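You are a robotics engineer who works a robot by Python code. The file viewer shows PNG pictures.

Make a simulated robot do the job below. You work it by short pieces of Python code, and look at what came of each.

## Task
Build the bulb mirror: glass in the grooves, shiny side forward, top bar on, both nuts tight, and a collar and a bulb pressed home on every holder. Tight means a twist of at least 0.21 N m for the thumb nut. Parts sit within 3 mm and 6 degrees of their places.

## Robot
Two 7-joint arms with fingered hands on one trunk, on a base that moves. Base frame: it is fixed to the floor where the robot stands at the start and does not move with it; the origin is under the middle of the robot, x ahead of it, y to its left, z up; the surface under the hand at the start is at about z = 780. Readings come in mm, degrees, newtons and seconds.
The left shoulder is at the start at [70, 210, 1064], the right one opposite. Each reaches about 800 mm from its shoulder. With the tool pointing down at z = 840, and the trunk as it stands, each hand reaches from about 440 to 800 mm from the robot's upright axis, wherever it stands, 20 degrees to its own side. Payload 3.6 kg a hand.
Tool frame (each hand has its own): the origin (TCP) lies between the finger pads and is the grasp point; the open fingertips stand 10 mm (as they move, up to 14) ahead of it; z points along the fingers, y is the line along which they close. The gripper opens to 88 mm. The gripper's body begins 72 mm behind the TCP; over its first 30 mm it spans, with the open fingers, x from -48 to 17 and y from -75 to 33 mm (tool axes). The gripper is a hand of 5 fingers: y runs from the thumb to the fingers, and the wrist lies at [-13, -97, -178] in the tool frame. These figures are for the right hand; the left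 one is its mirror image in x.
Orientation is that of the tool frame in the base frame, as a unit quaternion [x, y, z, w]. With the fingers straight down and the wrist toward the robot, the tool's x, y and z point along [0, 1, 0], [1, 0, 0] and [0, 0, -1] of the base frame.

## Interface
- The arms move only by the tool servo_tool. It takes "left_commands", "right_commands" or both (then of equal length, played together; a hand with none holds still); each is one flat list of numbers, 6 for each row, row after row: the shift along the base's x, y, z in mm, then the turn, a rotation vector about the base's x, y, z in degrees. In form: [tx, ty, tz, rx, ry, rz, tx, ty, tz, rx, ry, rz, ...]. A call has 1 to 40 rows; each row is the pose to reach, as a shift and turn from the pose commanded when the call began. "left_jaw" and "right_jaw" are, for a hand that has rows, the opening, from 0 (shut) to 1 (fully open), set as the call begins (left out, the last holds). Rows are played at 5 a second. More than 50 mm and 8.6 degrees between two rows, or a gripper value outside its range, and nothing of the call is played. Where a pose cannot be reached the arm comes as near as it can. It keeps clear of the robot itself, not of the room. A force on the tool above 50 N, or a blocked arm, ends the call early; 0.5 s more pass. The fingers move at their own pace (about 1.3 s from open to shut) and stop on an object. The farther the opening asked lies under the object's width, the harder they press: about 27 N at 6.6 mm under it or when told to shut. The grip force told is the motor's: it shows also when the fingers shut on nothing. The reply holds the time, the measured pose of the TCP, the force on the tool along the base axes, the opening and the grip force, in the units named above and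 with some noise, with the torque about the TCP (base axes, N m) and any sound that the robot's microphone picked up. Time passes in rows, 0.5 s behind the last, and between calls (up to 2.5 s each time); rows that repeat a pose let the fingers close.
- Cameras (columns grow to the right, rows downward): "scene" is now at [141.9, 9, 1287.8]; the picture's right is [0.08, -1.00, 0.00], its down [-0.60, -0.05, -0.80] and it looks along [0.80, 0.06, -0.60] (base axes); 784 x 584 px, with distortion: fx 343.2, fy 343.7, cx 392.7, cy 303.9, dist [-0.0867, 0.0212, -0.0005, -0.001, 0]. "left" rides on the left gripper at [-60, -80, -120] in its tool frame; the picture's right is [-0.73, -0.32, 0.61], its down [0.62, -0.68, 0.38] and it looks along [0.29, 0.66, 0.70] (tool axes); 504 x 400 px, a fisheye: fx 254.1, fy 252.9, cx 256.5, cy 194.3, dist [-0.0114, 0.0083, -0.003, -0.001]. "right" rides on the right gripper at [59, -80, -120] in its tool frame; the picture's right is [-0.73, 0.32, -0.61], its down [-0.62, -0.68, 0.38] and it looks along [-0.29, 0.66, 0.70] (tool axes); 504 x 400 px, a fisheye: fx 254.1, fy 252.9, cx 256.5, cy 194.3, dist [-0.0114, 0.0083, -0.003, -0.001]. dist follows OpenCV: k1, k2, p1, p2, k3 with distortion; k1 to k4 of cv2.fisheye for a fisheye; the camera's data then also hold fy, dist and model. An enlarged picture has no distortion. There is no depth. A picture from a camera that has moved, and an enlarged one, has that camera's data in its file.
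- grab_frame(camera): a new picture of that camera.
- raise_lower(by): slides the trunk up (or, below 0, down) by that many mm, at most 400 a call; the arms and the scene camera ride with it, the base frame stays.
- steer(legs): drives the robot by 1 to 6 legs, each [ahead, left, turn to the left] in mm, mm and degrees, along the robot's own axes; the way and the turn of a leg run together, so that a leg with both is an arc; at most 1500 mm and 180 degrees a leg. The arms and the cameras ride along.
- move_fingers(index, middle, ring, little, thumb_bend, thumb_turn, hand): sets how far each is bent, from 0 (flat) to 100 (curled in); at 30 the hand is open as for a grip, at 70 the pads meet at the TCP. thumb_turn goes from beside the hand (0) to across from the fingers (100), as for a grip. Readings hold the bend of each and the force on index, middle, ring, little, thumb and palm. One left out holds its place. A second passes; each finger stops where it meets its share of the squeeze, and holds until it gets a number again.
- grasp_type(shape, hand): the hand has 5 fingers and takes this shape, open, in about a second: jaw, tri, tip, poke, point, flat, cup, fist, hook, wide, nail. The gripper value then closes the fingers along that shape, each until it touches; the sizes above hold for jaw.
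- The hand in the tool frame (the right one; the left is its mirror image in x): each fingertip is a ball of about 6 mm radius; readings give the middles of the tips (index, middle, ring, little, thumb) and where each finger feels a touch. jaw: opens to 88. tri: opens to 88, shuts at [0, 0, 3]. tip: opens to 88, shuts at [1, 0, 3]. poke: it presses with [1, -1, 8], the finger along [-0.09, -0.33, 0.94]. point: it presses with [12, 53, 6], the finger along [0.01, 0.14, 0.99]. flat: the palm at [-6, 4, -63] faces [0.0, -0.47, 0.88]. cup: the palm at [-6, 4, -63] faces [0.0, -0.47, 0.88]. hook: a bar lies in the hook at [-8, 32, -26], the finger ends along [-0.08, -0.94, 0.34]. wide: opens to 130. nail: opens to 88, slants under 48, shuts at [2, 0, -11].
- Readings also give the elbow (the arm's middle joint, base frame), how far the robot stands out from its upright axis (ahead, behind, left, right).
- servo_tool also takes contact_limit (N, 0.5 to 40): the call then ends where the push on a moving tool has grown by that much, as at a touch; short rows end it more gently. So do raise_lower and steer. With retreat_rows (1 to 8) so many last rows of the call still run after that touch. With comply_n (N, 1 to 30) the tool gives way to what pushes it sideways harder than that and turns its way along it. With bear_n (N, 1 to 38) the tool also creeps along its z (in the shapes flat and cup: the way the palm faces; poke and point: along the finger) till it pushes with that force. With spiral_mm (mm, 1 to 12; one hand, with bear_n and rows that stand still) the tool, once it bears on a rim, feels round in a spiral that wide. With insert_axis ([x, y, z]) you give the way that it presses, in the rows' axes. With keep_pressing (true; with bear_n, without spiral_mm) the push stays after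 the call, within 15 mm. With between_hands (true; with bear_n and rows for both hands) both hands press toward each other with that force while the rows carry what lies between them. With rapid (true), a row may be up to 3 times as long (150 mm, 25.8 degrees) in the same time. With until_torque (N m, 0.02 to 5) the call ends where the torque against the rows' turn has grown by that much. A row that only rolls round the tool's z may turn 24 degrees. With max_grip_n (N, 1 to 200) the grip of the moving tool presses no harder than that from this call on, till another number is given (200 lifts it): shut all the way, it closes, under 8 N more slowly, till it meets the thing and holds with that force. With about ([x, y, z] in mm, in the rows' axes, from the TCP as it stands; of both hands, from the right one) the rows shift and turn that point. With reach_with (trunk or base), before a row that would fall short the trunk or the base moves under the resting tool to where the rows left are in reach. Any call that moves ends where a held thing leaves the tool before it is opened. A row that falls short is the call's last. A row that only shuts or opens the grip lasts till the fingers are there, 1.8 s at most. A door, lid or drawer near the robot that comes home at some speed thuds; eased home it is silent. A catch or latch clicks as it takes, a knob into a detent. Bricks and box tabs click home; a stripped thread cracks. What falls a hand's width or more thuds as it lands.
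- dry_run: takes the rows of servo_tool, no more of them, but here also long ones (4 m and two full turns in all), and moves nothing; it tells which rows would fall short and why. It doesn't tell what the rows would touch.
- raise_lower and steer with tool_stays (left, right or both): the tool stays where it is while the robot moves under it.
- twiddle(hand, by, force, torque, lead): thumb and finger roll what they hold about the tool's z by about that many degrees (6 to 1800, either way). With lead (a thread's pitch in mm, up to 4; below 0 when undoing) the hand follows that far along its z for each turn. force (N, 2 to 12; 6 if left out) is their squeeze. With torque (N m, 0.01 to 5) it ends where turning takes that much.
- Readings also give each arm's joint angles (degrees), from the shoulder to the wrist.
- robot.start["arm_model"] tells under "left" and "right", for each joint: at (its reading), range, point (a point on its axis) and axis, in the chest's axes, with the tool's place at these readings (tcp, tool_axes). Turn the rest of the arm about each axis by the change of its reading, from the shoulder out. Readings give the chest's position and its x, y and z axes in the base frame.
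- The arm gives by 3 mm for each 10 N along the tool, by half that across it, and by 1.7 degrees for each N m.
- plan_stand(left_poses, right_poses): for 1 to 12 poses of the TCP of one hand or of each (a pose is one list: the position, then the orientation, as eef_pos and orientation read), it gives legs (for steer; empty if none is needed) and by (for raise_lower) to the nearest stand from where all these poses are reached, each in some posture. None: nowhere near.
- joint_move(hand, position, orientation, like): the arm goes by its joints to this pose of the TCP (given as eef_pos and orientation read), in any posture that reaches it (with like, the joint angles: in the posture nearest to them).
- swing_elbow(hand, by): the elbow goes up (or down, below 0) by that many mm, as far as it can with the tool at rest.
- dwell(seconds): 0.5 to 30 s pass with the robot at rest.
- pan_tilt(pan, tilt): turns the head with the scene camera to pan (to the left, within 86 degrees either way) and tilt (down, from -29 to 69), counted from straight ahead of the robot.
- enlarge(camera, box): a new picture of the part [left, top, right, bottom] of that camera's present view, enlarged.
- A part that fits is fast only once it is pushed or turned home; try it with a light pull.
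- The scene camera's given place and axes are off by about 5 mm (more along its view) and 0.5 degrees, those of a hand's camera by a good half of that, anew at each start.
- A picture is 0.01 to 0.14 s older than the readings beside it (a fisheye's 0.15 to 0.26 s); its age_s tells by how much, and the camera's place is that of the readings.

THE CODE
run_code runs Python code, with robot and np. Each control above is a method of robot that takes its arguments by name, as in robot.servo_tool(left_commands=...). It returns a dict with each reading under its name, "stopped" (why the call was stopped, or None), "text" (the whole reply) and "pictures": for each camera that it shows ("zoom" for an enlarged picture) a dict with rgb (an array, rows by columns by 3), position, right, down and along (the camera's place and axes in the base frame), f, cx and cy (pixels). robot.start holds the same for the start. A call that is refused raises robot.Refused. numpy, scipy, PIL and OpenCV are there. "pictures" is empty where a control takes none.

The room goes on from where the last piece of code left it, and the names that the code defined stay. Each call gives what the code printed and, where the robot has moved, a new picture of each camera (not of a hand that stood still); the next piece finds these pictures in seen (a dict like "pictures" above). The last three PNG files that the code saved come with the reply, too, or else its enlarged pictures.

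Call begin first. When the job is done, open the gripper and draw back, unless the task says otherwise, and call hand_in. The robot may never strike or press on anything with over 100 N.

Request:
begin()

```text
The code runs in /workdir/runs/start0.
t: 0.0
left_eef_pos: [367.6, 362.6, 1176.3]
left_orientation: [0.707, 0.707, -0.001, 0.001]
left_contact_force: [1.1, -0.1, -0.4]
left_ft_torque: [-0.03, 0.0, -0.01]
left_finger_gap: 88.0
left_gripper_force: 0.1
left_shape: jaw
left_bend: [30.0, 30.0, 30.0, 30.0, 30.0, 97.0]
left_finger forces: [0.1, 0.0, 0.0, 0.0, 0.0, 0.0]
left_fingertips: [[-5.2, 49.2, 1.4], [8.8, 49.7, 2.9], [23.1, 49.9, -0.3], [35.9, 48.0, -16.2], [0.3, -50.4, 1.1]]
left_joint angles: [24.3, 118.9, 15.0, 110.7, 116.8, -80.9, 25.6]
left_elbow: [31.8, 476.2, 1213.6]
right_eef_pos: [473.5, -2.9, 1205.2]
right_orientation: [0.707, 0.707, -0.001, -0.001]
right_contact_force: [-0.3, 0.0, 0.0]
right_ft_torque: [0.02, -0.03, -0.03]
right_finger_gap: 87.6
right_gripper_force: 0.1
right_shape: jaw
right_bend: [30.0, 30.0, 30.0, 30.0, 30.0, 97.0]
right_finger forces: [0.1, 0.0, 0.0, 0.0, 0.0, 0.0]
right_fingertips: [[4.9, 49.5, 2.1], [-8.6, 50.2, 2.9], [-22.8, 50.6, -0.3], [-36.0, 48.0, -16.3], [0.9, -49.9, 1.2]]
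right_joint angles: [149.2, 15.5, -108.2, 84.7, 112.6, -80.8, 64.0]
right_elbow: [230.6, -266.4, 1318.2]
trunk travel left (down, up): [-600.0, 340.0]
robot x, y, heading: [-0.7, 2.3, -0.2]
stands out: [538.0, 267.0, 553.0, 335.0]
chest position: [1.7, 1.3, 1065.1]
chest axes: [[1.0, 0.0, -0.0017], [0.0, 1.0, -0.0013], [0.0017, 0.0013, 1.0]]
head pan, tilt: [4.7, 36.7]
at 0 s; pictures: scene, right, left
```

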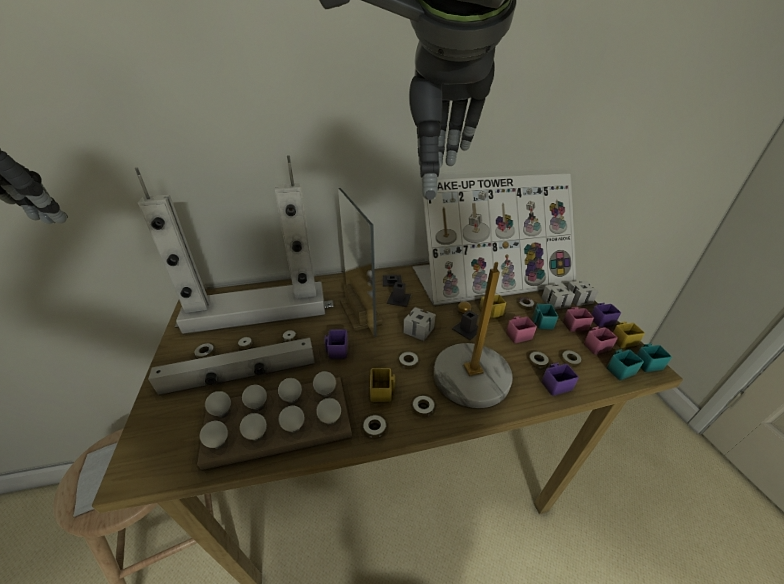

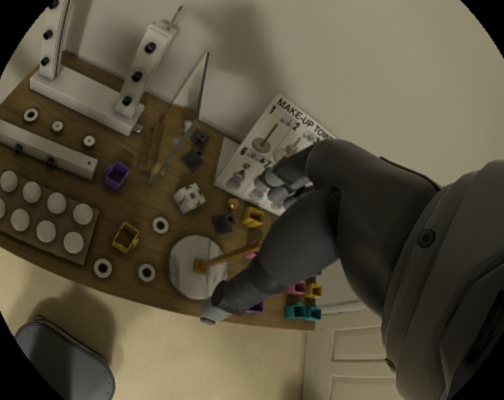

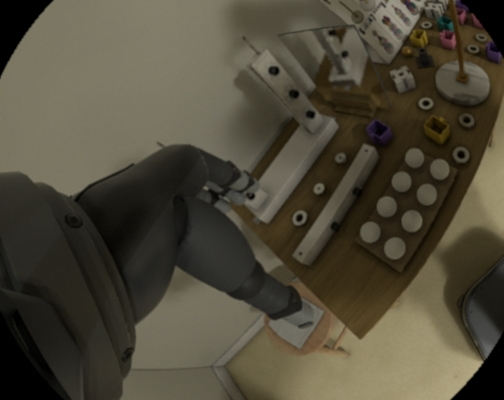

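```python
print(robot.start.keys())
print(robot.start['arm_model'])
for k,v in robot.start['pictures'].items():
    print(k,{a:b for a,b in v.items() if a!='rgb'})
a=robot.enlarge(camera='scene',box=[120,140,400,350])
b=robot.enlarge(camera='scene',box=[130,310,400,480])
c=robot.enlarge(camera='scene',box=[330,260,600,450])
print(a['text'])
print({k:v for k,v in a['pictures']['zoom'].items() if k!='rgb'}, a['pictures']['zoom']['rgb'].shape)
```

```text
dict_keys(['stopped', 'text', 't', 'left_eef_pos', 'left_orientation', 'left_contact_force', 'left_ft_torque', 'left_finger_gap', 'left_gripper_force', 'left_shape', 'left_bend', 'left_finger forces', 'left_fingertips', 'left_joint angles', 'left_elbow', 'right_eef_pos', 'right_orientation', 'right_contact_force', 'right_ft_torque', 'right_finger_gap', 'right_gripper_force', 'right_shape', 'right_bend', 'right_finger forces', 'right_fingertips', 'right_joint angles', 'right_elbow', 'trunk travel left (down, up)', 'robot x, y, heading', 'stands out', 'chest position', 'chest axes', 'head pan, tilt', 'pictures', 'arm_model'])
{'left': {'at': [24.34, 118.94, 14.98, 110.68, 116.76, -80.88, 25.56], 'range': [[-66.0, 170.0], [-23.0, 147.0], [-147.0, 147.0], [2.0, 144.0], [-164.0, 164.0], [-81.0, 81.0], [-172.0, 172.0]], 'point': [[68.2, 141.0, 0.4], [68.2, 208.9, 0.5], [49.8, 289.4, 41.2], [29.7, 473.6, 153.6], [107.4, 456.3, 210.1], [267.0, 371.9, 291.5], [300.2, 371.9, 247.6]], 'axis': [[0.0, -1.0, -0.0013], [0.9104, -0.0005, 0.4137], [0.2002, -0.8746, -0.4416], [0.5851, 0.4683, -0.6621], [-0.8059, 0.4265, -0.4106], [-0.3439, -0.9018, -0.2618], [-0.6036, -0.0013, 0.7973]], 'slides': [False, False, False, False, False, False, False], 'tcp': [364.3, 359.6, 113.8], 'tool_axes': [[0.0, 1.0, 0.0015], [1.0, 0.0, 0.0022], [0.0022, 0.0015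, -1.0]]}, 'right': {'at': [149.19, 15.49, -108.21, 84.72, 112.63, -80.81, 63.95], 'range': [[-66.0, 170.0], [-23.0, 147.0], [-147.0, 147.0], [2.0, 144.0], [-164.0, 164.0], [-81.0, 81.0], [-172.0, 172.0]], 'point': [[68.2, -143.7, 0.1], [68.2, -211.6, 0.0], [113.5, -236.3, 76.2], [230.8, -267.3, 255.8], [285.2, -194.9, 292.3], [372.7, -19.3, 319.1], [405.9, -19.2, 275.3]], 'axis': [[0.0, -1.0, -0.0013], [0.8598, 0.0006, -0.5107], [0.4921, -0.2682, 0.8282], [-0.774, 0.3005, 0.5573], [0.4419, 0.8867, 0.1357], [0.7163, -0.4399, 0.5417], [0.6037, 0.0013, -0.7972]], 'slides': [False, False, False, False, False, False, False], 'tcp': [470.0, -6.4, 141.6], 'tool_axes': [[-0.0001, 1.0, 0.0016], [1.0, 0.0001, 0.0023], [0.0023, 0.0016, -1.0]]}}
scene {'position': array([ 141.9,    9. , 1287.8]), 'right': array([ 0.0817, -0.9967,  0.0011]), 'down': array([-0.5966, -0.0498, -0.801 ]), 'along': array([ 0.7983,  0.0648, -0.5987]), 'f': 343.2, 'cx': 392.7, 'cy': 303.9, 'fy': 343.7, 'dist': array([-0.0867,  0.0212, -0.0005, -0.001 ,  0.    ]), 'model': 'radial', 'age_s': 0.031}
right {'position': array([ 395.3,   56.1, 1323.7]), 'right': array([ 0.3237, -0.7262,  0.6065]), 'down': array([-0.6822, -0.6233, -0.3822]), 'along': array([ 0.6556, -0.29  , -0.6971]), 'f': 254.1, 'cx': 256.5, 'cy': 194.3, 'fy': 252.9, 'dist': array([-0.0114,  0.0083, -0.003 , -0.001 ]), 'model': 'fisheye', 'age_s': 0.187}
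left {'position': array([ 289.4,  303.8, 1295.4]), 'right': array([-0.3244, -0.7263, -0.606 ]), 'down': array([-0.6825,  0.6233, -0.3816]), 'along': array([ 0.6549,  0.2899, -0.698 ]), 'f': 254.1, 'cx': 256.5, 'cy': 194.3, 'fy': 252.9, 'dist': array([-0.0114,  0.0083, -0.003 , -0.001 ]), 'model': 'fisheye', 'age_s': 0.224}
2.62 times; it has an f, cx and cy of its own
{'position': array([ 141.9,    9. , 1287.8]), 'right': array([ 0.0817, -0.9967,  0.0011]), 'down': array([-0.5966, -0.0498, -0.801 ]), 'along': array([ 0.7983,  0.0648, -0.5987]), 'f': 900.5, 'cx': 763.0, 'cy': 457.4, 'age_s': 0.031} (585, 784, 3)
at 0 s; pictures: 002_zoom.png, 003_zoom.png, 004_zoom.png
```

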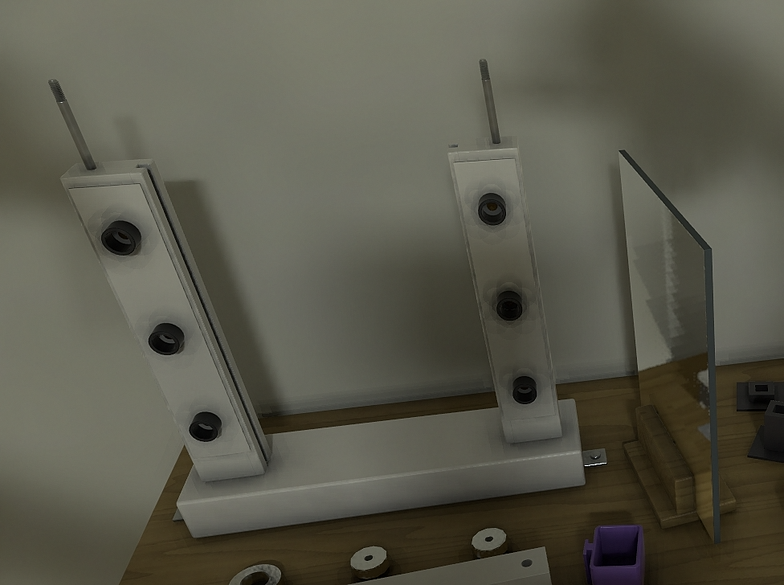

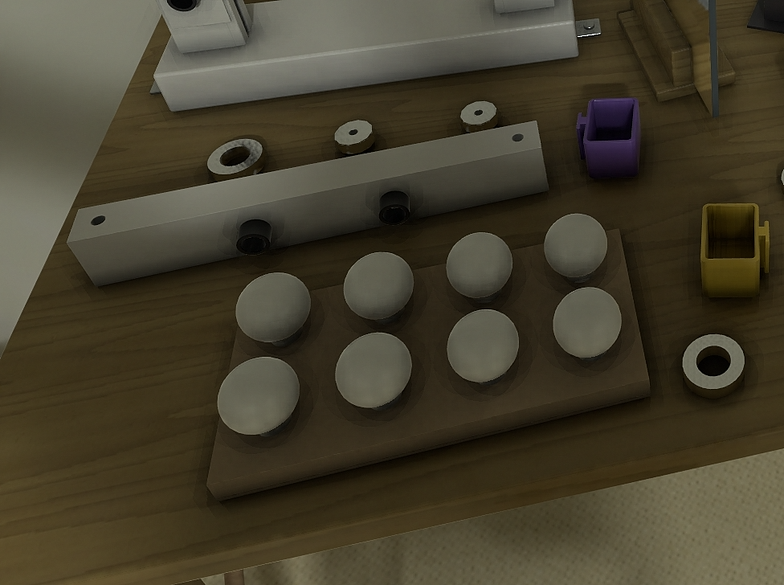

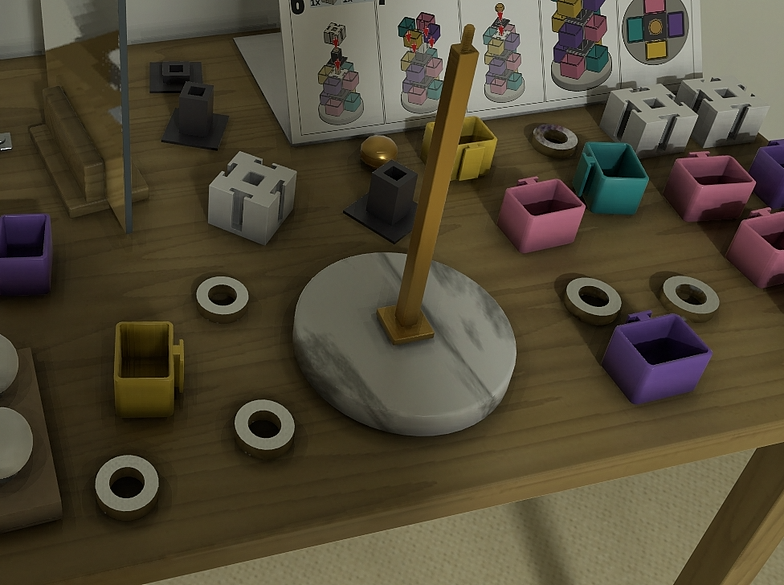

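```python
a=robot.enlarge(camera='scene',box=[500,260,700,410])
b=robot.enlarge(camera='scene',box=[310,170,470,350])
c=robot.enlarge(camera='right',box=[0,0,300,300])
d=robot.enlarge(camera='left',box=[240,0,504,270])
```

```text
at 0 s; pictures: 006_zoom.png, 007_zoom.png, 008_zoom.png
```

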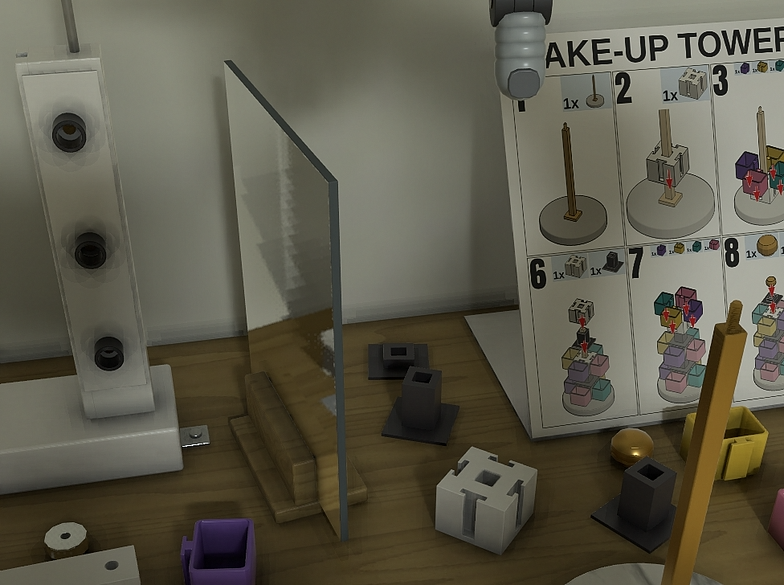

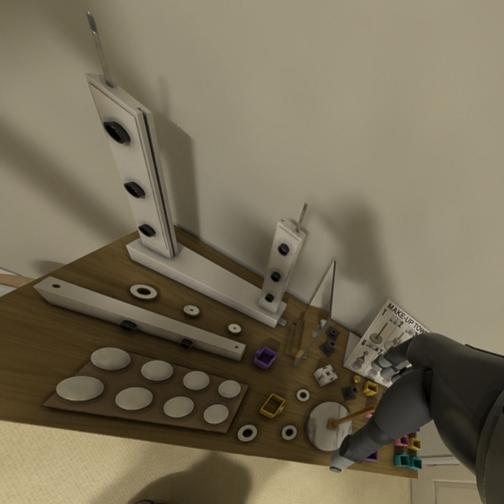

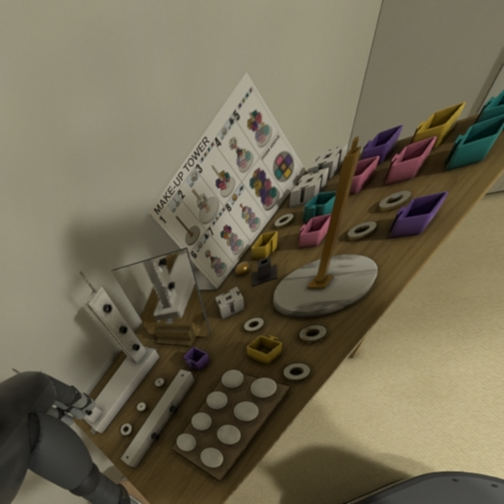

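```python
import cv2, pickle, os
from PIL import Image, ImageDraw
from scipy.spatial.transform import Rotation as Rot
from scipy.optimize import least_squares
np.set_printoptions(precision=2,suppress=True,linewidth=160)
def camR(c): return np.array([c['right'],c['down'],c['along']],float).T
def ray(c,uv):
    uv=np.array(uv,float).reshape(-1,1,2)
    K=np.array([[c['f'],0,c['cx']],[0,c.get('fy',c['f']),c['cy']],[0,0,1.]])
    m=c.get('model')
    if m=='fisheye': n=cv2.fisheye.undistortPoints(uv,K,np.array(c['dist'],float))
    elif m=='radial': n=cv2.undistortPointsIter(uv,K,np.array(c['dist'],float),None,None,(3,50,1e-9))
    else: n=(uv-[c['cx'],c['cy']])/[K[0,0],K[1,1]]
    n=n.reshape(-1,2); d=np.c_[n,np.ones(len(n))]@camR(c).T
    d/=np.linalg.norm(d,axis=1,keepdims=True)
    return d if len(d)>1 else d[0]
def proj(c,P):
    P=np.array(P,float).reshape(-1,3); q=(P-c['position'])@camR(c)
    m=c.get('model'); x=q[:,0]/q[:,2]; y=q[:,1]/q[:,2]
    if m=='fisheye':
        r=np.hypot(q[:,0],q[:,1]); th=np.arctan2(r,q[:,2]); k=c['dist']
        td=th*(1+k[0]*th**2+k[1]*th**4+k[2]*th**6+k[3]*th**8); x=q[:,0]/np.maximum(r,1e-9)*td; y=q[:,1]/np.maximum(r,1e-9)*td
    elif m=='radial':
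        k1,k2,p1,p2,k3=c['dist']; r2=x*x+y*y; f=1+k1*r2+k2*r2*r2+k3*r2**3
        x,y=x*f+2*p1*x*y+p2*(r2+2*x*x), y*f+p1*(r2+2*y*y)+2*p2*x*y
    o=np.c_[x*c['f']+c['cx'],y*c.get('fy',c['f'])+c['cy']]
    return o if len(o)>1 else o[0]
def onz(c,uv,z):
    d=ray(c,uv); p=np.array(c['position'],float)
    return p+d*((z-p[2])/d[...,2])[...,None]
def onplane(c,uv,p0,n):
    d=ray(c,uv); p=np.array(c['position'],float)
    return p+d*(np.dot(np.array(p0)-p,n)/(d@np.array(n,float)))[...,None]
def tri(obs):
    A=np.zeros((3,3));b=np.zeros(3)
    for c,uv in obs:
        d=ray(c,uv); M=np.eye(3)-np.outer(d,d); A+=M; b+=M@c['position']
    P=np.linalg.solve(A,b)
    res=[np.linalg.norm(np.cross(P-c['position'],ray(c,uv))) for c,uv in obs]
    return P,np.array(res)
def Z(cam,box): return robot.enlarge(camera=cam,box=[int(x) for x in box])['pictures']['zoom']
def save(img,name,s=1,gain=1):
    if isinstance(img,dict): img=img['rgb']
    img=np.clip(np.array(img,float)*gain,0,255).astype(np.uint8)
    if s!=1: img=cv2.resize(img,None,fx=s,fy=s,interpolation=cv2.INTER_CUBIC)
    Image.fromarray(img).save(name+'.png')
S0=robot.start['pictures']
z=Z('scene',[500,260,700,410]); save(z,'a',gain=1.5)
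s=S0['scene']
for n,uv in dict(c1=(203,350),c2=(408,358),c3=(424,404),c4=(374,426),c5=(538,358),c6=(571,357),c7=(527,302),n1=(245,342),n2=(289,335)).items(): print(n,onz(s,uv,790))
for uv in [(94,507),(681,379),(180,296)]: print(onz(s,uv,780))
print(tri([(S0['scene'],(374,426)),(S0['right'],(103,268)),(S0['left'],(461,155))]))
print(tri([(S0['scene'],(203,350)),(S0['right'],(31,115)),(S0['left'],(300,217))]))
print(tri([(S0['scene'],(289,157)),(S0['right'],(181,7)),(S0['left'],(245,38))]))
```

```text
c1 [611.59 446.12 790.  ]
c2 [627.84  17.49 790.  ]
c3 [518.3  -15.84 790.  ]
c4 [467.2  66.1 790. ]
c5 [ 647.27 -246.7   790.  ]
c6 [ 654.71 -317.07  790.  ]
c7 [ 841.05 -268.15  790.  ]
n1 [643.89 366.31 790.  ]
n2 [674.38 278.4  790.  ]
[297.03 451.76 780.  ]
[ 616.02 -534.19  780.  ]
[806.74 623.66 780.  ]
(array([470.45,  63.28, 790.17]), array([4.08, 3.57, 2.69]))
(array([611.5 , 439.05, 793.91]), array([5.11, 4.04, 3.11]))
(array([ 790.98,  254.24, 1130.56]), array([2.35, 4.57, 5.22]))
at 0 s; pictures: a.png
```

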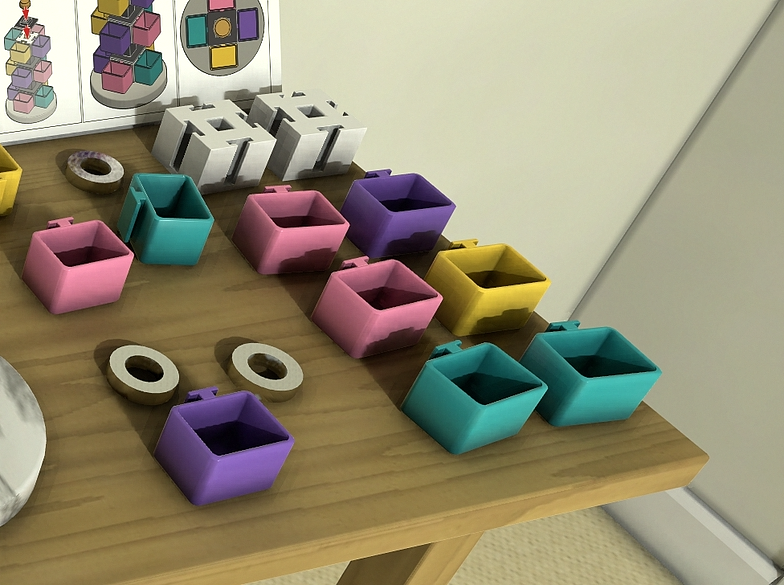

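```python
r=robot.raise_lower(by=250)
print(r['text'])
r=robot.pan_tilt(pan=18,tilt=69)
print(r['text'])
print(r['pictures'].keys())
f=robot.grab_frame(camera='scene')['pictures']['scene']; save(f,'a',gain=1.5); print({k:v for k,v in f.items() if k!='rgb'})
F1=f
r=robot.pan_tilt(pan=5,tilt=50)
```

```text
t: 3.7
left_eef_pos: [368.7, 364.0, 1425.0]
left_orientation: [0.707, 0.707, -0.001, 0.001]
left_contact_force: [-0.1, 1.0, -0.4]
left_ft_torque: [0.03, 0.0, -0.01]
left_finger_gap: 88.0
left_gripper_force: 0.1
left_shape: jaw
left_bend: [30.0, 30.0, 30.0, 30.0, 30.0, 97.0]
left_finger forces: [0.0, 0.1, 0.0, 0.1, 0.1, 0.0]
left_fingertips: [[-5.2, 49.2, 1.4], [8.8, 49.7, 2.9], [23.1, 49.9, -0.3], [35.9, 48.0, -16.2], [0.3, -50.4, 1.1]]
left_joint angles: [24.3, 119.3, 15.0, 110.3, 117.1, -80.9, 25.3]
left_elbow: [29.6, 474.4, 1464.5]
right_eef_pos: [475.1, -3.2, 1452.7]
right_orientation: [0.707, 0.707, -0.001, -0.001]
right_contact_force: [0.2, -0.7, 0.5]
right_ft_torque: [0.02, -0.01, -0.02]
right_finger_gap: 87.6
right_gripper_force: 0.0
right_shape: jaw
right_bend: [30.0, 30.0, 30.0, 30.0, 30.0, 97.0]
right_finger forces: [0.0, 0.0, 0.0, 0.1, 0.0, 0.0]
right_fingertips: [[4.9, 49.5, 2.1], [-8.6, 50.2, 2.9], [-22.8, 50.6, -0.3], [-36.0, 48.0, -16.3], [0.9, -49.9, 1.2]]
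right_joint angles: [149.2, 15.4, -108.0, 84.3, 112.7, -81.2, 63.7]
right_elbow: [231.6, -268.1, 1569.8]
trunk travel left (down, up): [-850.0, 90.0]
robot x, y, heading: [-0.7, 2.3, -0.2]
stands out: [538.0, 267.0, 552.0, 334.0]
chest position: [2.4, 1.5, 1312.1]
chest axes: [[1.0, 0.0, -0.0017], [0.0, 1.0, -0.0013], [0.0017, 0.0013, 1.0]]
head pan, tilt: [4.7, 36.7]
t: 5.0
left_eef_pos: [368.6, 363.9, 1425.3]
left_orientation: [0.707, 0.707, -0.001, 0.001]
left_contact_force: [0.1, 0.3, 0.1]
left_ft_torque: [0.0, 0.0, 0.0]
left_finger_gap: 88.0
left_gripper_force: 0.1
left_shape: jaw
left_bend: [30.0, 30.0, 30.0, 30.0, 30.0, 97.0]
left_finger forces: [0.1, 0.0, 0.0, 0.0, 0.0, 0.1]
left_fingertips: [[-5.2, 49.2, 1.4], [8.8, 49.7, 2.9], [23.1, 49.9, -0.3], [35.9, 48.0, -16.2], [0.3, -50.4, 1.1]]
left_joint angles: [24.3, 119.3, 15.0, 110.3, 117.2, -80.9, 25.3]
left_elbow: [29.6, 474.4, 1464.5]
right_eef_pos: [475.0, -3.2, 1453.1]
right_orientation: [0.707, 0.707, -0.001, -0.001]
right_contact_force: [0.2, 0.1, 0.3]
right_ft_torque: [-0.02, 0.01, 0.01]
right_finger_gap: 87.6
right_gripper_force: 0.0
right_shape: jaw
right_bend: [30.0, 30.0, 30.0, 30.0, 30.0, 97.0]
right_finger forces: [0.1, 0.1, 0.0, 0.0, 0.0, 0.1]
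right_fingertips: [[4.9, 49.5, 2.1], [-8.6, 50.2, 2.9], [-22.8, 50.6, -0.3], [-36.0, 48.0, -16.3], [0.9, -49.9, 1.2]]
right_joint angles: [149.2, 15.4, -108.0, 84.3, 112.7, -81.2, 63.7]
right_elbow: [231.6, -268.1, 1569.8]
trunk travel left (down, up): [-850.0, 90.0]
robot x, y, heading: [-0.7, 2.3, -0.2]
stands out: [538.0, 267.0, 552.0, 334.0]
chest position: [2.3, 1.5, 1312.1]
chest axes: [[1.0, 0.0, -0.0017], [0.0, 1.0, -0.0013], [0.0017, 0.0013, 1.0]]
head pan, tilt: [17.9, 68.6]
dict_keys([])
{'position': array([ 107.2,   19.6, 1493.7]), 'right': array([ 0.31, -0.95,  0.  ]), 'down': array([-0.89, -0.29, -0.36]), 'along': array([ 0.35,  0.11, -0.93]), 'f': 343.2, 'cx': 392.7, 'cy': 303.9, 'fy': 343.7, 'dist': array([-0.09,  0.02, -0.  , -0.  ,  0.  ]), 'model': 'radial', 'age_s': 0.02}
at 6 s; pictures: scene, right, left, a.png
```

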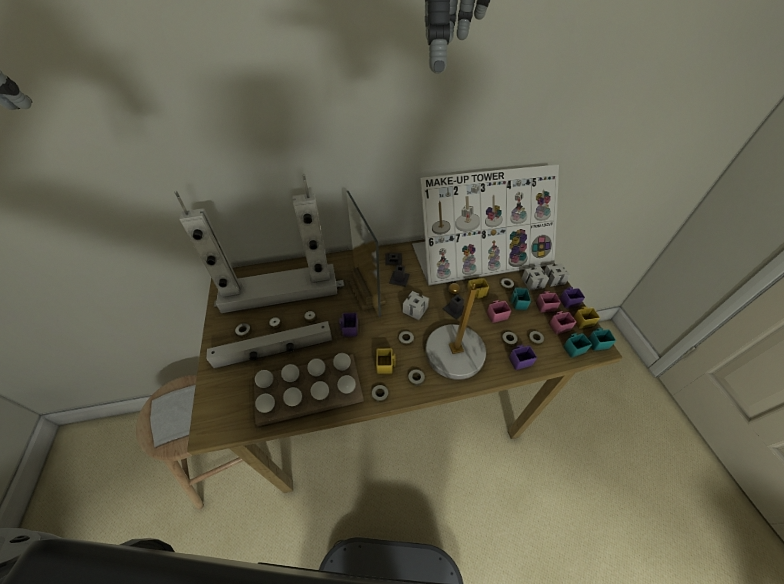

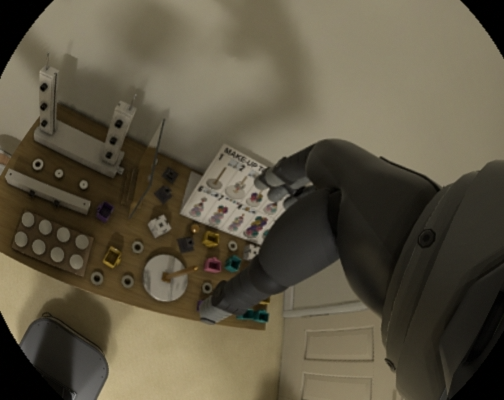

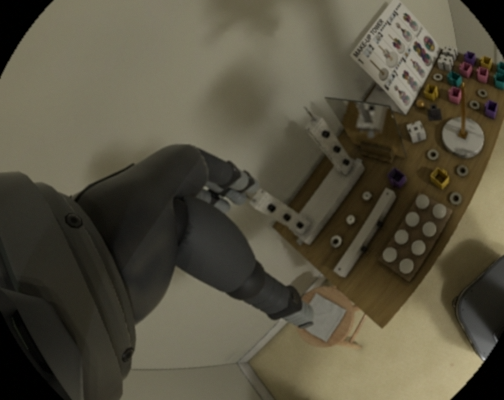

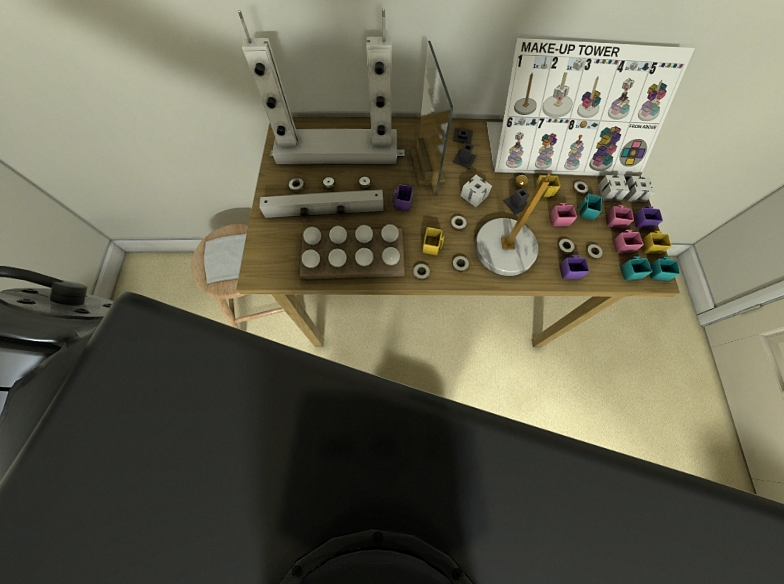

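```python
F2=seen['scene']
FL=onz(S0['scene'],(94,507),765);FR=onz(S0['scene'],(681,379),780)
TH=np.radians(17.9)
def setTH(t):
    global TH,U,V,W,RT
    TH=t;U=np.array([np.cos(t),np.sin(t),0]);V=np.array([-np.sin(t),np.cos(t),0]);W=np.array([0,0,1.]);RT=np.array([U,V,W]).T
setTH(TH)
def T(P): return np.array(P,float)@RT
def B(p): return np.array(p,float)@RT.T
for n,uv,zz in [('tFL',(238,290),780),('tFR',(680,293),780),('tBL',(271,117),780),('wallL',(122,251),0),('wallR',(692,250),0),('legL',(322,346),0),('legR',(536,347),0),('stool',(195,270),450)]:
    print(n,T(onz(F1,uv,zz)))
for uv in [(322,560),(345,540),(430,546),(460,580)]: print('base',onz(F2,uv,250),onz(F2,uv,300))
a=Z('scene',[400,230,630,400]);b=Z('scene',[190,230,420,400]);c=Z('scene',[120,360,300,510])
```

```text
tFL [420.08 341.53 780.  ]
tFR [ 413.51 -704.79  780.  ]
tBL [977.34 344.17 780.  ]
wallL [ 985.69 1401.19    0.  ]
wallR [  996.42 -1612.53     0.  ]
legL [487.43 301.03   0.  ]
legR [ 480.13 -664.68    0.  ]
stool [640.86 674.53 450.  ]
base [151.   225.07 250.  ] [150.22 216.54 300.  ]
base [211.01 163.89 250.  ] [207.87 157.76 300.  ]
base [ 217.92 -102.    250.  ] [214.5  -97.62 300.  ]
base [ 136.32 -193.91  250.  ] [ 136.12 -185.9   300.  ]
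at 6 s; pictures: 015_zoom.png, 016_zoom.png, 017_zoom.png
```

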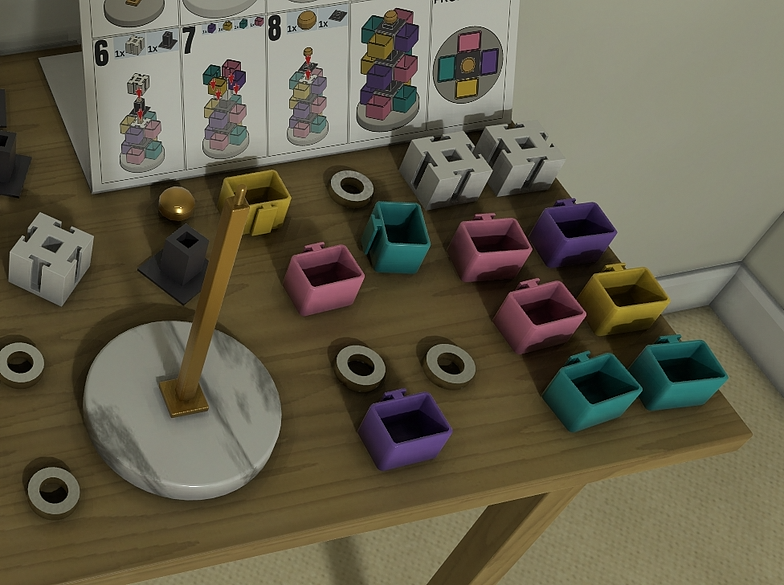

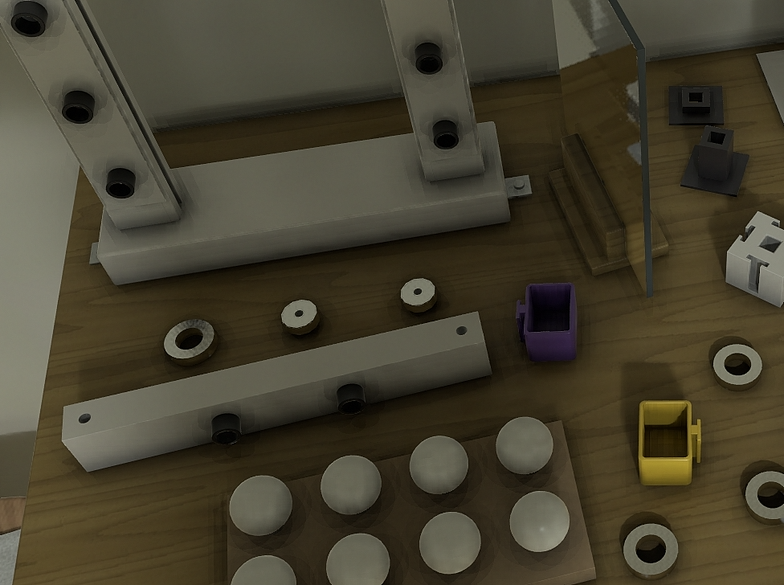

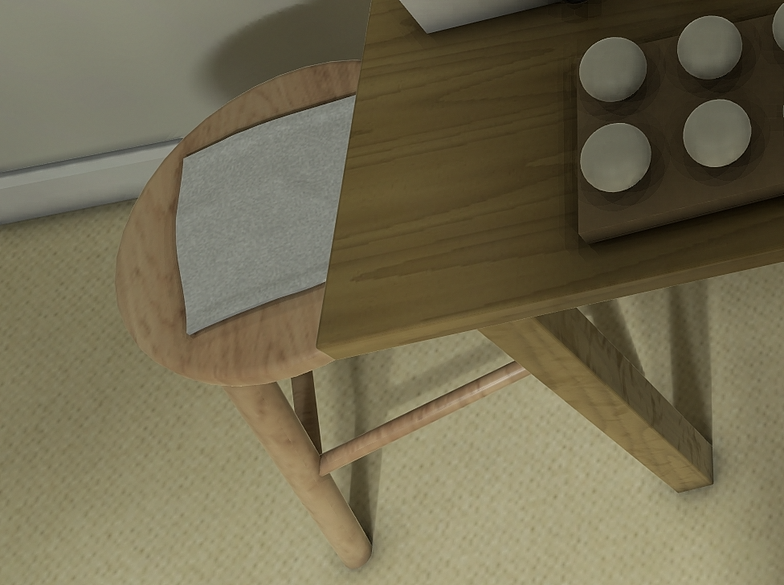

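```python
LAST=[r]
def brief(r,hands='lr'):
    LAST[0]=r
    s='t=%.1f stop=%s'%(r['t'],r['stopped'])
    for h in ['left','right']:
        if h[0] in hands:
            R=RT.T@Rot.from_quat(r[h+'_orientation']).as_matrix()
            s+='\n %s T=%s z=%s y=%s F=%s M=%s gap=%s grip=%s ff=%s'%(h[0],np.round(T(r[h+'_eef_pos']),1),np.round(R[:,2],3),np.round(R[:,1],3),np.round(T(r[h+'_contact_force']),1),np.round(T(r[h+'_ft_torque']),2),r[h+'_finger_gap'],r[h+'_gripper_force'],r[h+'_finger forces'])
    ex={k:v for k,v in r.items() if k not in robot.start}
    if ex: s+='\n '+str(ex)
    print(s); return r
def basepose(r=None):
    r=r or LAST[0]; x,y,h=r['robot x, y, heading']; p=T([x,y,0]); return np.array([p[0],p[1],h-np.degrees(TH)])
def drive(u,v,hd=0,**k):
    x,y,h=LAST[0]['robot x, y, heading']; d=B([u,v,0])[:2]-[x,y]; a=np.radians(h)
    turn=hd+np.degrees(TH)-h
    # arc: the way is given along the robot's own axes
    loc=np.array([np.cos(a)*d[0]+np.sin(a)*d[1],-np.sin(a)*d[0]+np.cos(a)*d[1]])
    legs=[]
    if abs(turn)>0.7:
        legs.append([0,0,float(turn)]); a+=np.radians(turn)
        loc=np.array([np.cos(a)*d[0]+np.sin(a)*d[1],-np.sin(a)*d[0]+np.cos(a)*d[1]])
    if np.hypot(*loc)>2: legs.append([float(loc[0]),float(loc[1]),0])
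    r=robot.steer(legs=legs,**k); LAST[0]=r; print('base',basepose(),r['stopped']); return r
r=drive(150,60)
print(r['text'])
r=robot.pan_tilt(pan=0,tilt=50)
```

```text
base [142.38  60.47   0.9 ] None
t: 9.3
left_eef_pos: [354.9, 566.5, 1424.5]
left_orientation: [0.583, 0.813, -0.003, 0.001]
left_contact_force: [-0.6, -0.8, -0.5]
left_ft_torque: [0.0, 0.05, 0.0]
left_finger_gap: 87.9
left_gripper_force: 0.0
left_shape: jaw
left_bend: [30.0, 30.0, 30.0, 30.0, 30.0, 97.0]
left_finger forces: [0.1, 0.0, 0.1, 0.0, 0.0, 0.1]
left_fingertips: [[-5.2, 49.2, 1.4], [8.8, 49.7, 2.9], [23.1, 49.9, -0.3], [35.9, 48.0, -16.2], [0.3, -50.4, 1.1]]
left_joint angles: [24.1, 119.3, 15.1, 110.2, 117.2, -80.8, 25.2]
left_elbow: [-3.6, 557.2, 1467.1]
right_eef_pos: [571.4, 253.4, 1452.3]
right_orientation: [0.584, 0.812, -0.004, -0.001]
right_contact_force: [-0.6, -0.8, -0.9]
right_ft_torque: [-0.02, -0.03, -0.03]
right_finger_gap: 87.6
right_gripper_force: 0.1
right_shape: jaw
right_bend: [30.0, 30.0, 30.0, 30.0, 30.0, 97.0]
right_finger forces: [0.0, 0.0, 0.0, 0.1, 0.0, 0.0]
right_fingertips: [[4.9, 49.5, 2.1], [-8.6, 50.2, 2.9], [-22.8, 50.6, -0.3], [-36.0, 48.0, -16.3], [0.9, -49.9, 1.2]]
right_joint angles: [149.1, 15.3, -108.0, 84.2, 112.7, -81.2, 63.7]
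right_elbow: [426.0, -75.3, 1567.8]
trunk travel left (down, up): [-848.0, 92.0]
robot x, y, heading: [116.9, 101.3, 18.8]
stands out: [542.0, 267.0, 553.0, 332.0]
chest position: [122.8, 106.3, 1311.7]
chest axes: [[0.9476, 0.3196, -0.0038], [-0.3196, 0.9476, -0.002], [0.003, 0.0031, 1.0]]
head pan, tilt: [5.0, 50.1]
at 10 s; pictures: scene, right, left
```

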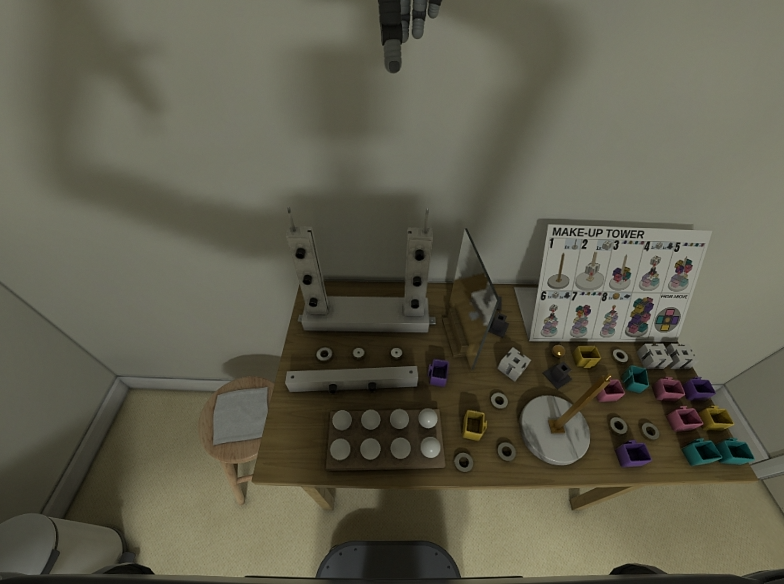

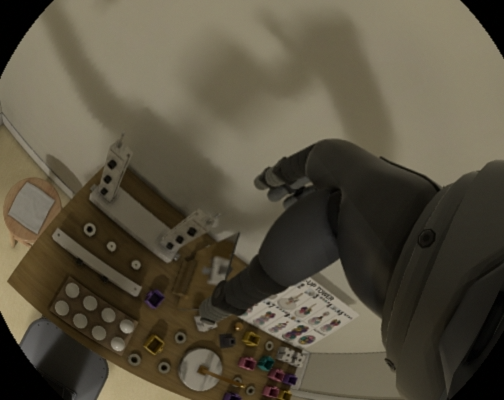

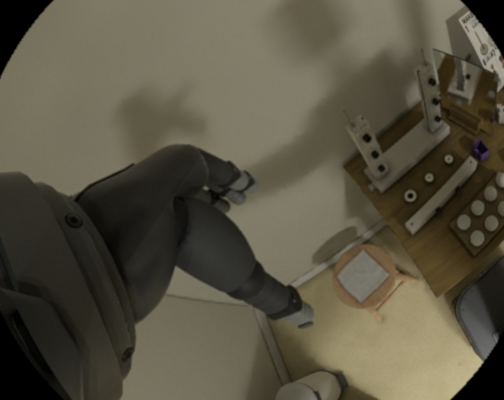

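```python
F3=seen['scene']
a=Z('scene',[270,195,470,345]);save(a,'a',gain=1.6);b=Z('scene',[420,270,590,400]);save(b,'b',gain=1.6);c=Z('scene',[570,320,770,480]);save(c,'c',gain=1.6)
Za,Zb,Zc=a,b,c
```

```text
at 10 s; pictures: a.png, b.png, c.png
```

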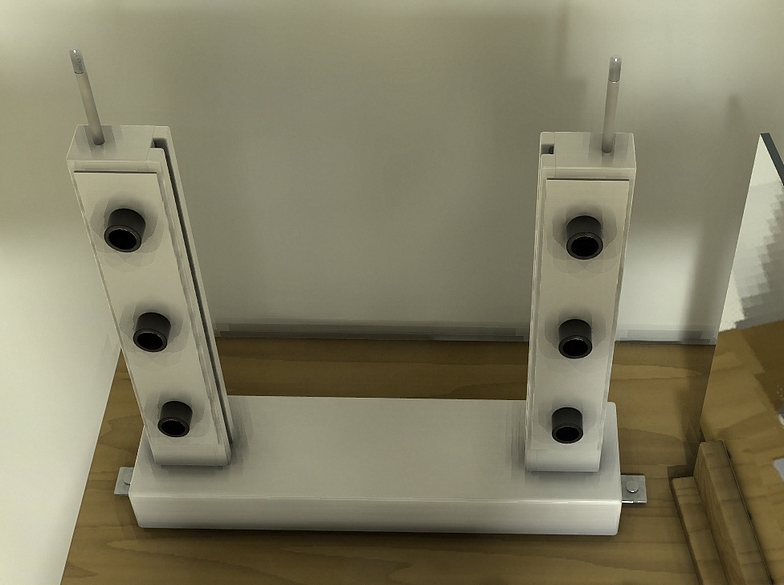

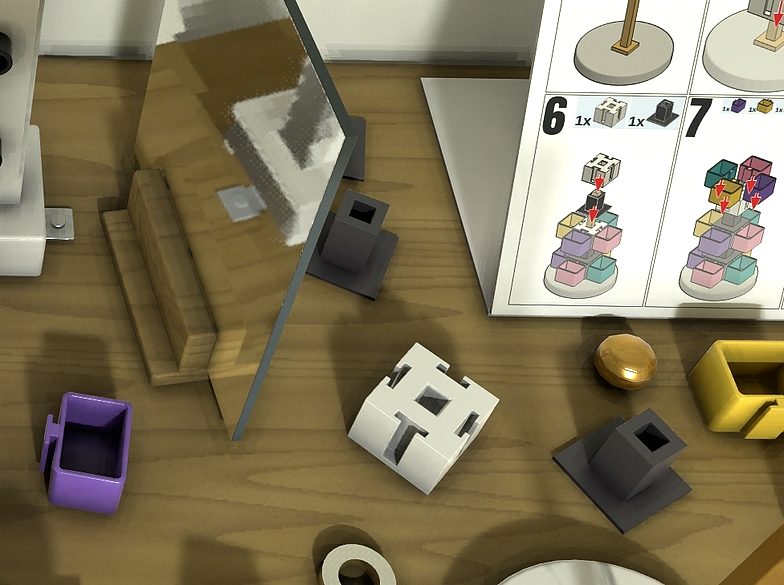

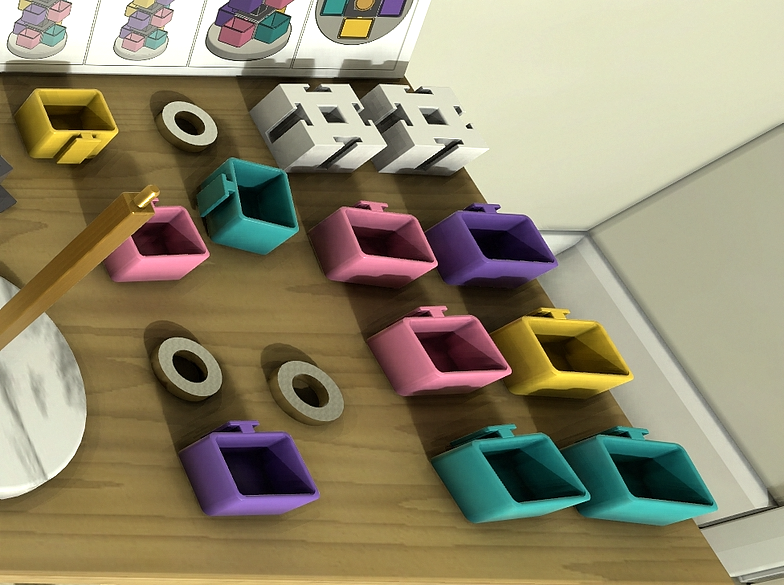

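```python
from scipy.spatial.transform import Slerp
def unit(v): v=np.array(v,float); return v/np.linalg.norm(v)
def ori(z,y):
    z=unit(z); y=np.array(y,float); y=unit(y-z*(y@z)); return np.array([np.cross(y,z),y,z]).T   # in table frame
def rv(v): return Rot.from_rotvec(np.radians(np.array(v,float))).as_matrix()
def pose(h,r=None):
    r=r or LAST[0]; return T(r[h+'_eef_pos']), RT.T@Rot.from_quat(r[h+'_orientation']).as_matrix()
def mkrows(p0,R0,way,step=35,astep=6.5):
    rows=[];pa,Ra=p0,R0
    for pb,Rb in way:
        pb=pa if pb is None else np.array(pb,float); Rb=Ra if Rb is None else Rb
        dv=Rot.from_matrix(Rb@Ra.T).as_rotvec()
        n=max(1,int(np.ceil(max(np.linalg.norm(pb-pa)/step,np.degrees(np.linalg.norm(dv))/astep))))
        for i in range(1,n+1): rows.append((pa+(pb-pa)*i/n, Rot.from_rotvec(dv*i/n).as_matrix()@Ra))
        pa,Ra=pb,Rb
    return rows
def flat(p0,R0,rows):
    o=[]
    for p,R in rows: o+=list(B(p-p0))+list(np.degrees(B(Rot.from_matrix(R@R0.T).as_rotvec())))
    return [float(x) for x in o]
def dry(h,way,**k):
    p0,R0=pose(h); rows=mkrows(p0,R0,way,**k)
    if len(rows)>40: rows=[rows[int(i)] for i in np.linspace(0,len(rows)-1,40)]
    return robot.dry_run(**{h+'_commands':flat(p0,R0,rows)})['text']
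def path(h,way,step=35,astep=6.5,jaw=None,hold=0,quiet=False,**k):
    p0,R0=pose(h); rows=mkrows(p0,R0,way,step,astep); rows+=[rows[-1]]*hold
    while rows:
        ch,rows=rows[:40],rows[40:]
        a={h+'_commands':flat(p0,R0,ch)}
        if jaw is not None: a[h+'_jaw']=float(jaw)
        r=robot.servo_tool(**a,**k); LAST[0]=r
        if r['stopped']: break
        p0,R0=ch[-1]
    if not quiet or r['stopped']: brief(r,h[0])
    return r
def goto(h,p=None,R=None,**k): return path(h,[(p,R)],**k)
def rel(h,d=(0,0,0),rot=(0,0,0),**k):
    p0,R0=pose(h); return path(h,[(p0+np.array(d,float),rv(rot)@R0)],**k)
def do(name,hands='lr',**k):
    r=getattr(robot,name)(**k); brief(r,hands); return r
def now(): 
    r=robot.dwell(seconds=0.5); LAST[0]=r; return r
# arm model
AM=robot.start['arm_model']
def fk(h,q):
    m=AM[h]; R=np.eye(3); t=np.zeros(3); pts=[];axs=[]
    for i in range(7):
        a=unit(m['axis'][i]); p=np.array(m['point'][i]); pts.append(R@p+t); axs.append(R@a)
        Ri=Rot.from_rotvec(a*np.radians(q[i]-m['at'][i])).as_matrix()
        t=R@(p-Ri@p)+t; R=R@Ri
    return R@np.array(m['tcp'])+t, R@np.array(m['tool_axes']).T, np.array(pts),np.array(axs)
def chest(r=None):
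    r=r or LAST[0]; return T(r['chest position']), RT.T@np.array(r['chest axes']).T
def armpts(h,r=None):
    r=r or LAST[0]; c,Rc=chest(r); p,R,pts,_=fk(h,r[h+'_joint angles']); return pts@Rc.T+c, Rc@p+c
def ik(h,p,R,q0,ch=None,wq=0.02):
    c,Rc=ch or chest(); pl=Rc.T@(np.array(p)-c); Rl=Rc.T@R; rg=np.array(AM[h]['range'])
    def f(q):
        a,b,_,_=fk(h,q); return np.r_[a-pl,np.degrees(Rot.from_matrix(b@Rl.T).as_rotvec())*3,wq*(q-q0)]
    s=least_squares(f,np.clip(q0,rg[:,0]+1,rg[:,1]-1),bounds=(rg[:,0],rg[:,1]),max_nfev=60)
    return s.x,np.linalg.norm(s.fun[:6]),fk(h,s.x)[2]@Rc.T+c
r=now()
for h in ['left','right']:
    print(h,armpts(h),pose(h)[0]); print(fk(h,np.zeros(7))[0],fk(h,np.zeros(7))[2],fk(h,np.zeros(7))[1])
# frame geometry from two views
print(T(tri([(S0['scene'],(289,157)),(F3,(428,210)),(F1,(384,9))])[0]))
print(T(tri([(S0['scene'],(136,169)),(F3,(289,209)),(F1,(239,11))])[0]))
for a,b,c in [((291,210),(421,254),(380,68)),((297,246),(419,281),(381,102)),((302,278),(416,305),(382,131)),((158,223),(302,253),(260,69)),((173,259),(308,280),(271,103)),((185,292),(314,303),(281,131))]:
    P,e=tri([(S0['scene'],a),(F3,b),(F1,c)]);print(T(P),e)
```

```text
left (array([[ 213.46,  204.27, 1312.62],
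       [ 212.58,  272.17, 1312.64],
       [ 193.11,  352.11, 1353.94],
       [ 170.64,  535.25, 1467.62],
       [ 248.68,  519.49, 1524.09],
       [ 410.  ,  438.3 , 1605.35],
       [ 443.11,  438.65, 1561.38]]), array([ 507.09,  426.96, 1427.47])) [ 508.57  428.01 1426.3 ]
[  40.03  197.42 -798.01] [[  68.2   141.      0.4 ]
 [  68.2   208.9     0.5 ]
 [  68.41  209.05  -91.56]
 [  97.85  209.24 -306.27]
 [  68.97  209.41 -399.51]
 [  69.35  209.75 -597.56]
 [  69.44  209.74 -652.6 ]] [[ 0.   0.8 -0.6]
 [ 1.   0.   0. ]
 [ 0.  -0.6 -0.8]]
right (array([[ 217.16,  -80.4 , 1312.66],
       [ 218.04, -148.29, 1312.64],
       [ 263.92, -172.16, 1388.76],
       [ 382.11, -201.05, 1568.13],
       [ 435.52, -128.04, 1604.86],
       [ 520.62,   48.64, 1632.24],
       [ 553.71,   49.08, 1588.37]]), array([ 617.34,   62.45, 1454.5 ])) [ 619.43   63.59 1452.7 ]
[  39.9  -197.95 -798.29] [[  68.2  -143.7     0.1 ]
 [  68.19 -211.6     0.02]
 [  68.34 -211.51  -92.  ]
 [  97.79 -211.2  -306.73]
 [  68.83 -211.08 -399.98]
 [  69.12 -210.77 -597.99]
 [  69.26 -210.72 -652.95]] [[-0.   0.8 -0.6]
 [ 1.   0.   0. ]
 [ 0.  -0.6 -0.8]]
[ 833.61    1.7  1130.96]
[ 829.88  269.82 1134.11]
[ 810.95   11.65 1035.36] [0.91 1.23 2.  ]
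[806.85  11.72 958.41] [1.04 1.4  2.12]
[800.13  12.95 883.19] [1.39 1.61 2.81]
[ 809.15  259.9  1037.99] [0.41 0.8  1.19]
[804.44 259.4  961.94] [2.3  0.93 2.28]
[801.59 259.49 884.92] [0.71 0.77 1.46]
at 11 s; pictures: scene
```

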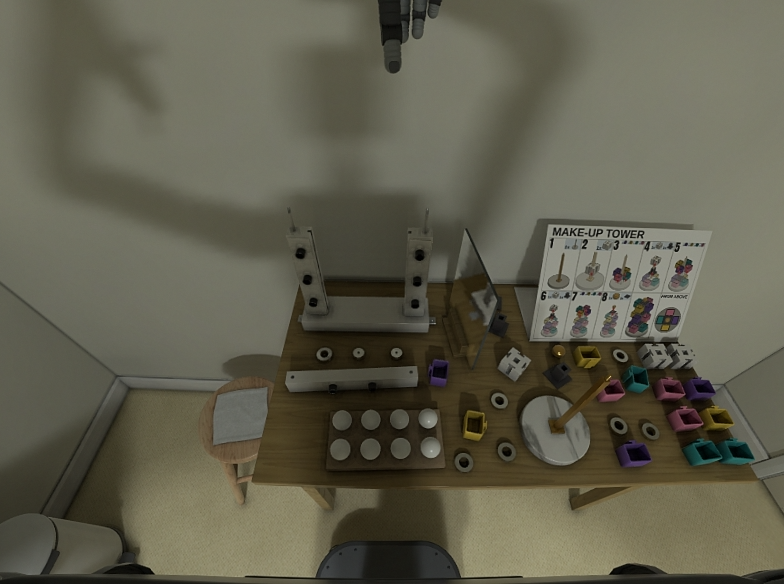

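```python
r=drive(215,-100)
DOWN=ori([0,0,-1],[1,0,0])
print(dry('right',[((760,-330,1260),ori([0,0,-1],[0.5,-0.87,0]))]))
print(dry('left',[((830,100,1260),ori([0,0,-1],[0.5,-0.87,0]))]))
brief(r)
```

```text
base [215.58 -97.79  -0.1 ] None
every row is in reach
right fingertips at the last pose, as now bent (base frame): [[864.0, -112.0, 1260.0], [855.0, -123.0, 1259.0], [846.0, -133.0, 1262.0], [836.0, -142.0, 1278.0], [787.0, -49.0, 1261.0]]
every row is in reach
left fingertips at the last pose, as now bent (base frame): [[792.0, 311.0, 1260.0], [802.0, 320.0, 1259.0], [811.0, 331.0, 1262.0], [819.0, 342.0, 1278.0], [722.0, 381.0, 1261.0]]
t=13.5 stop=None
 l T=[ 588.2  269.5 1425. ] z=[-0. -0. -1.] y=[ 1. -0. -0.] F=[-0.2 -0.9  0.3] M=[-0.03 -0.01  0.03] gap=88.0 grip=0.0 ff=[0.1, 0.1, 0.0, 0.0, 0.0, 0.0]
 r T=[ 692.8  -97.6 1452.4] z=[-0. -0. -1.] y=[ 1. -0. -0.] F=[ 0.5 -0.8  1. ] M=[ 0.01  0.02 -0.05] gap=87.6 grip=0.0 ff=[0.1, 0.1, 0.0, 0.1, 0.0, 0.0]
at 13 s; pictures: scene, right, left
```

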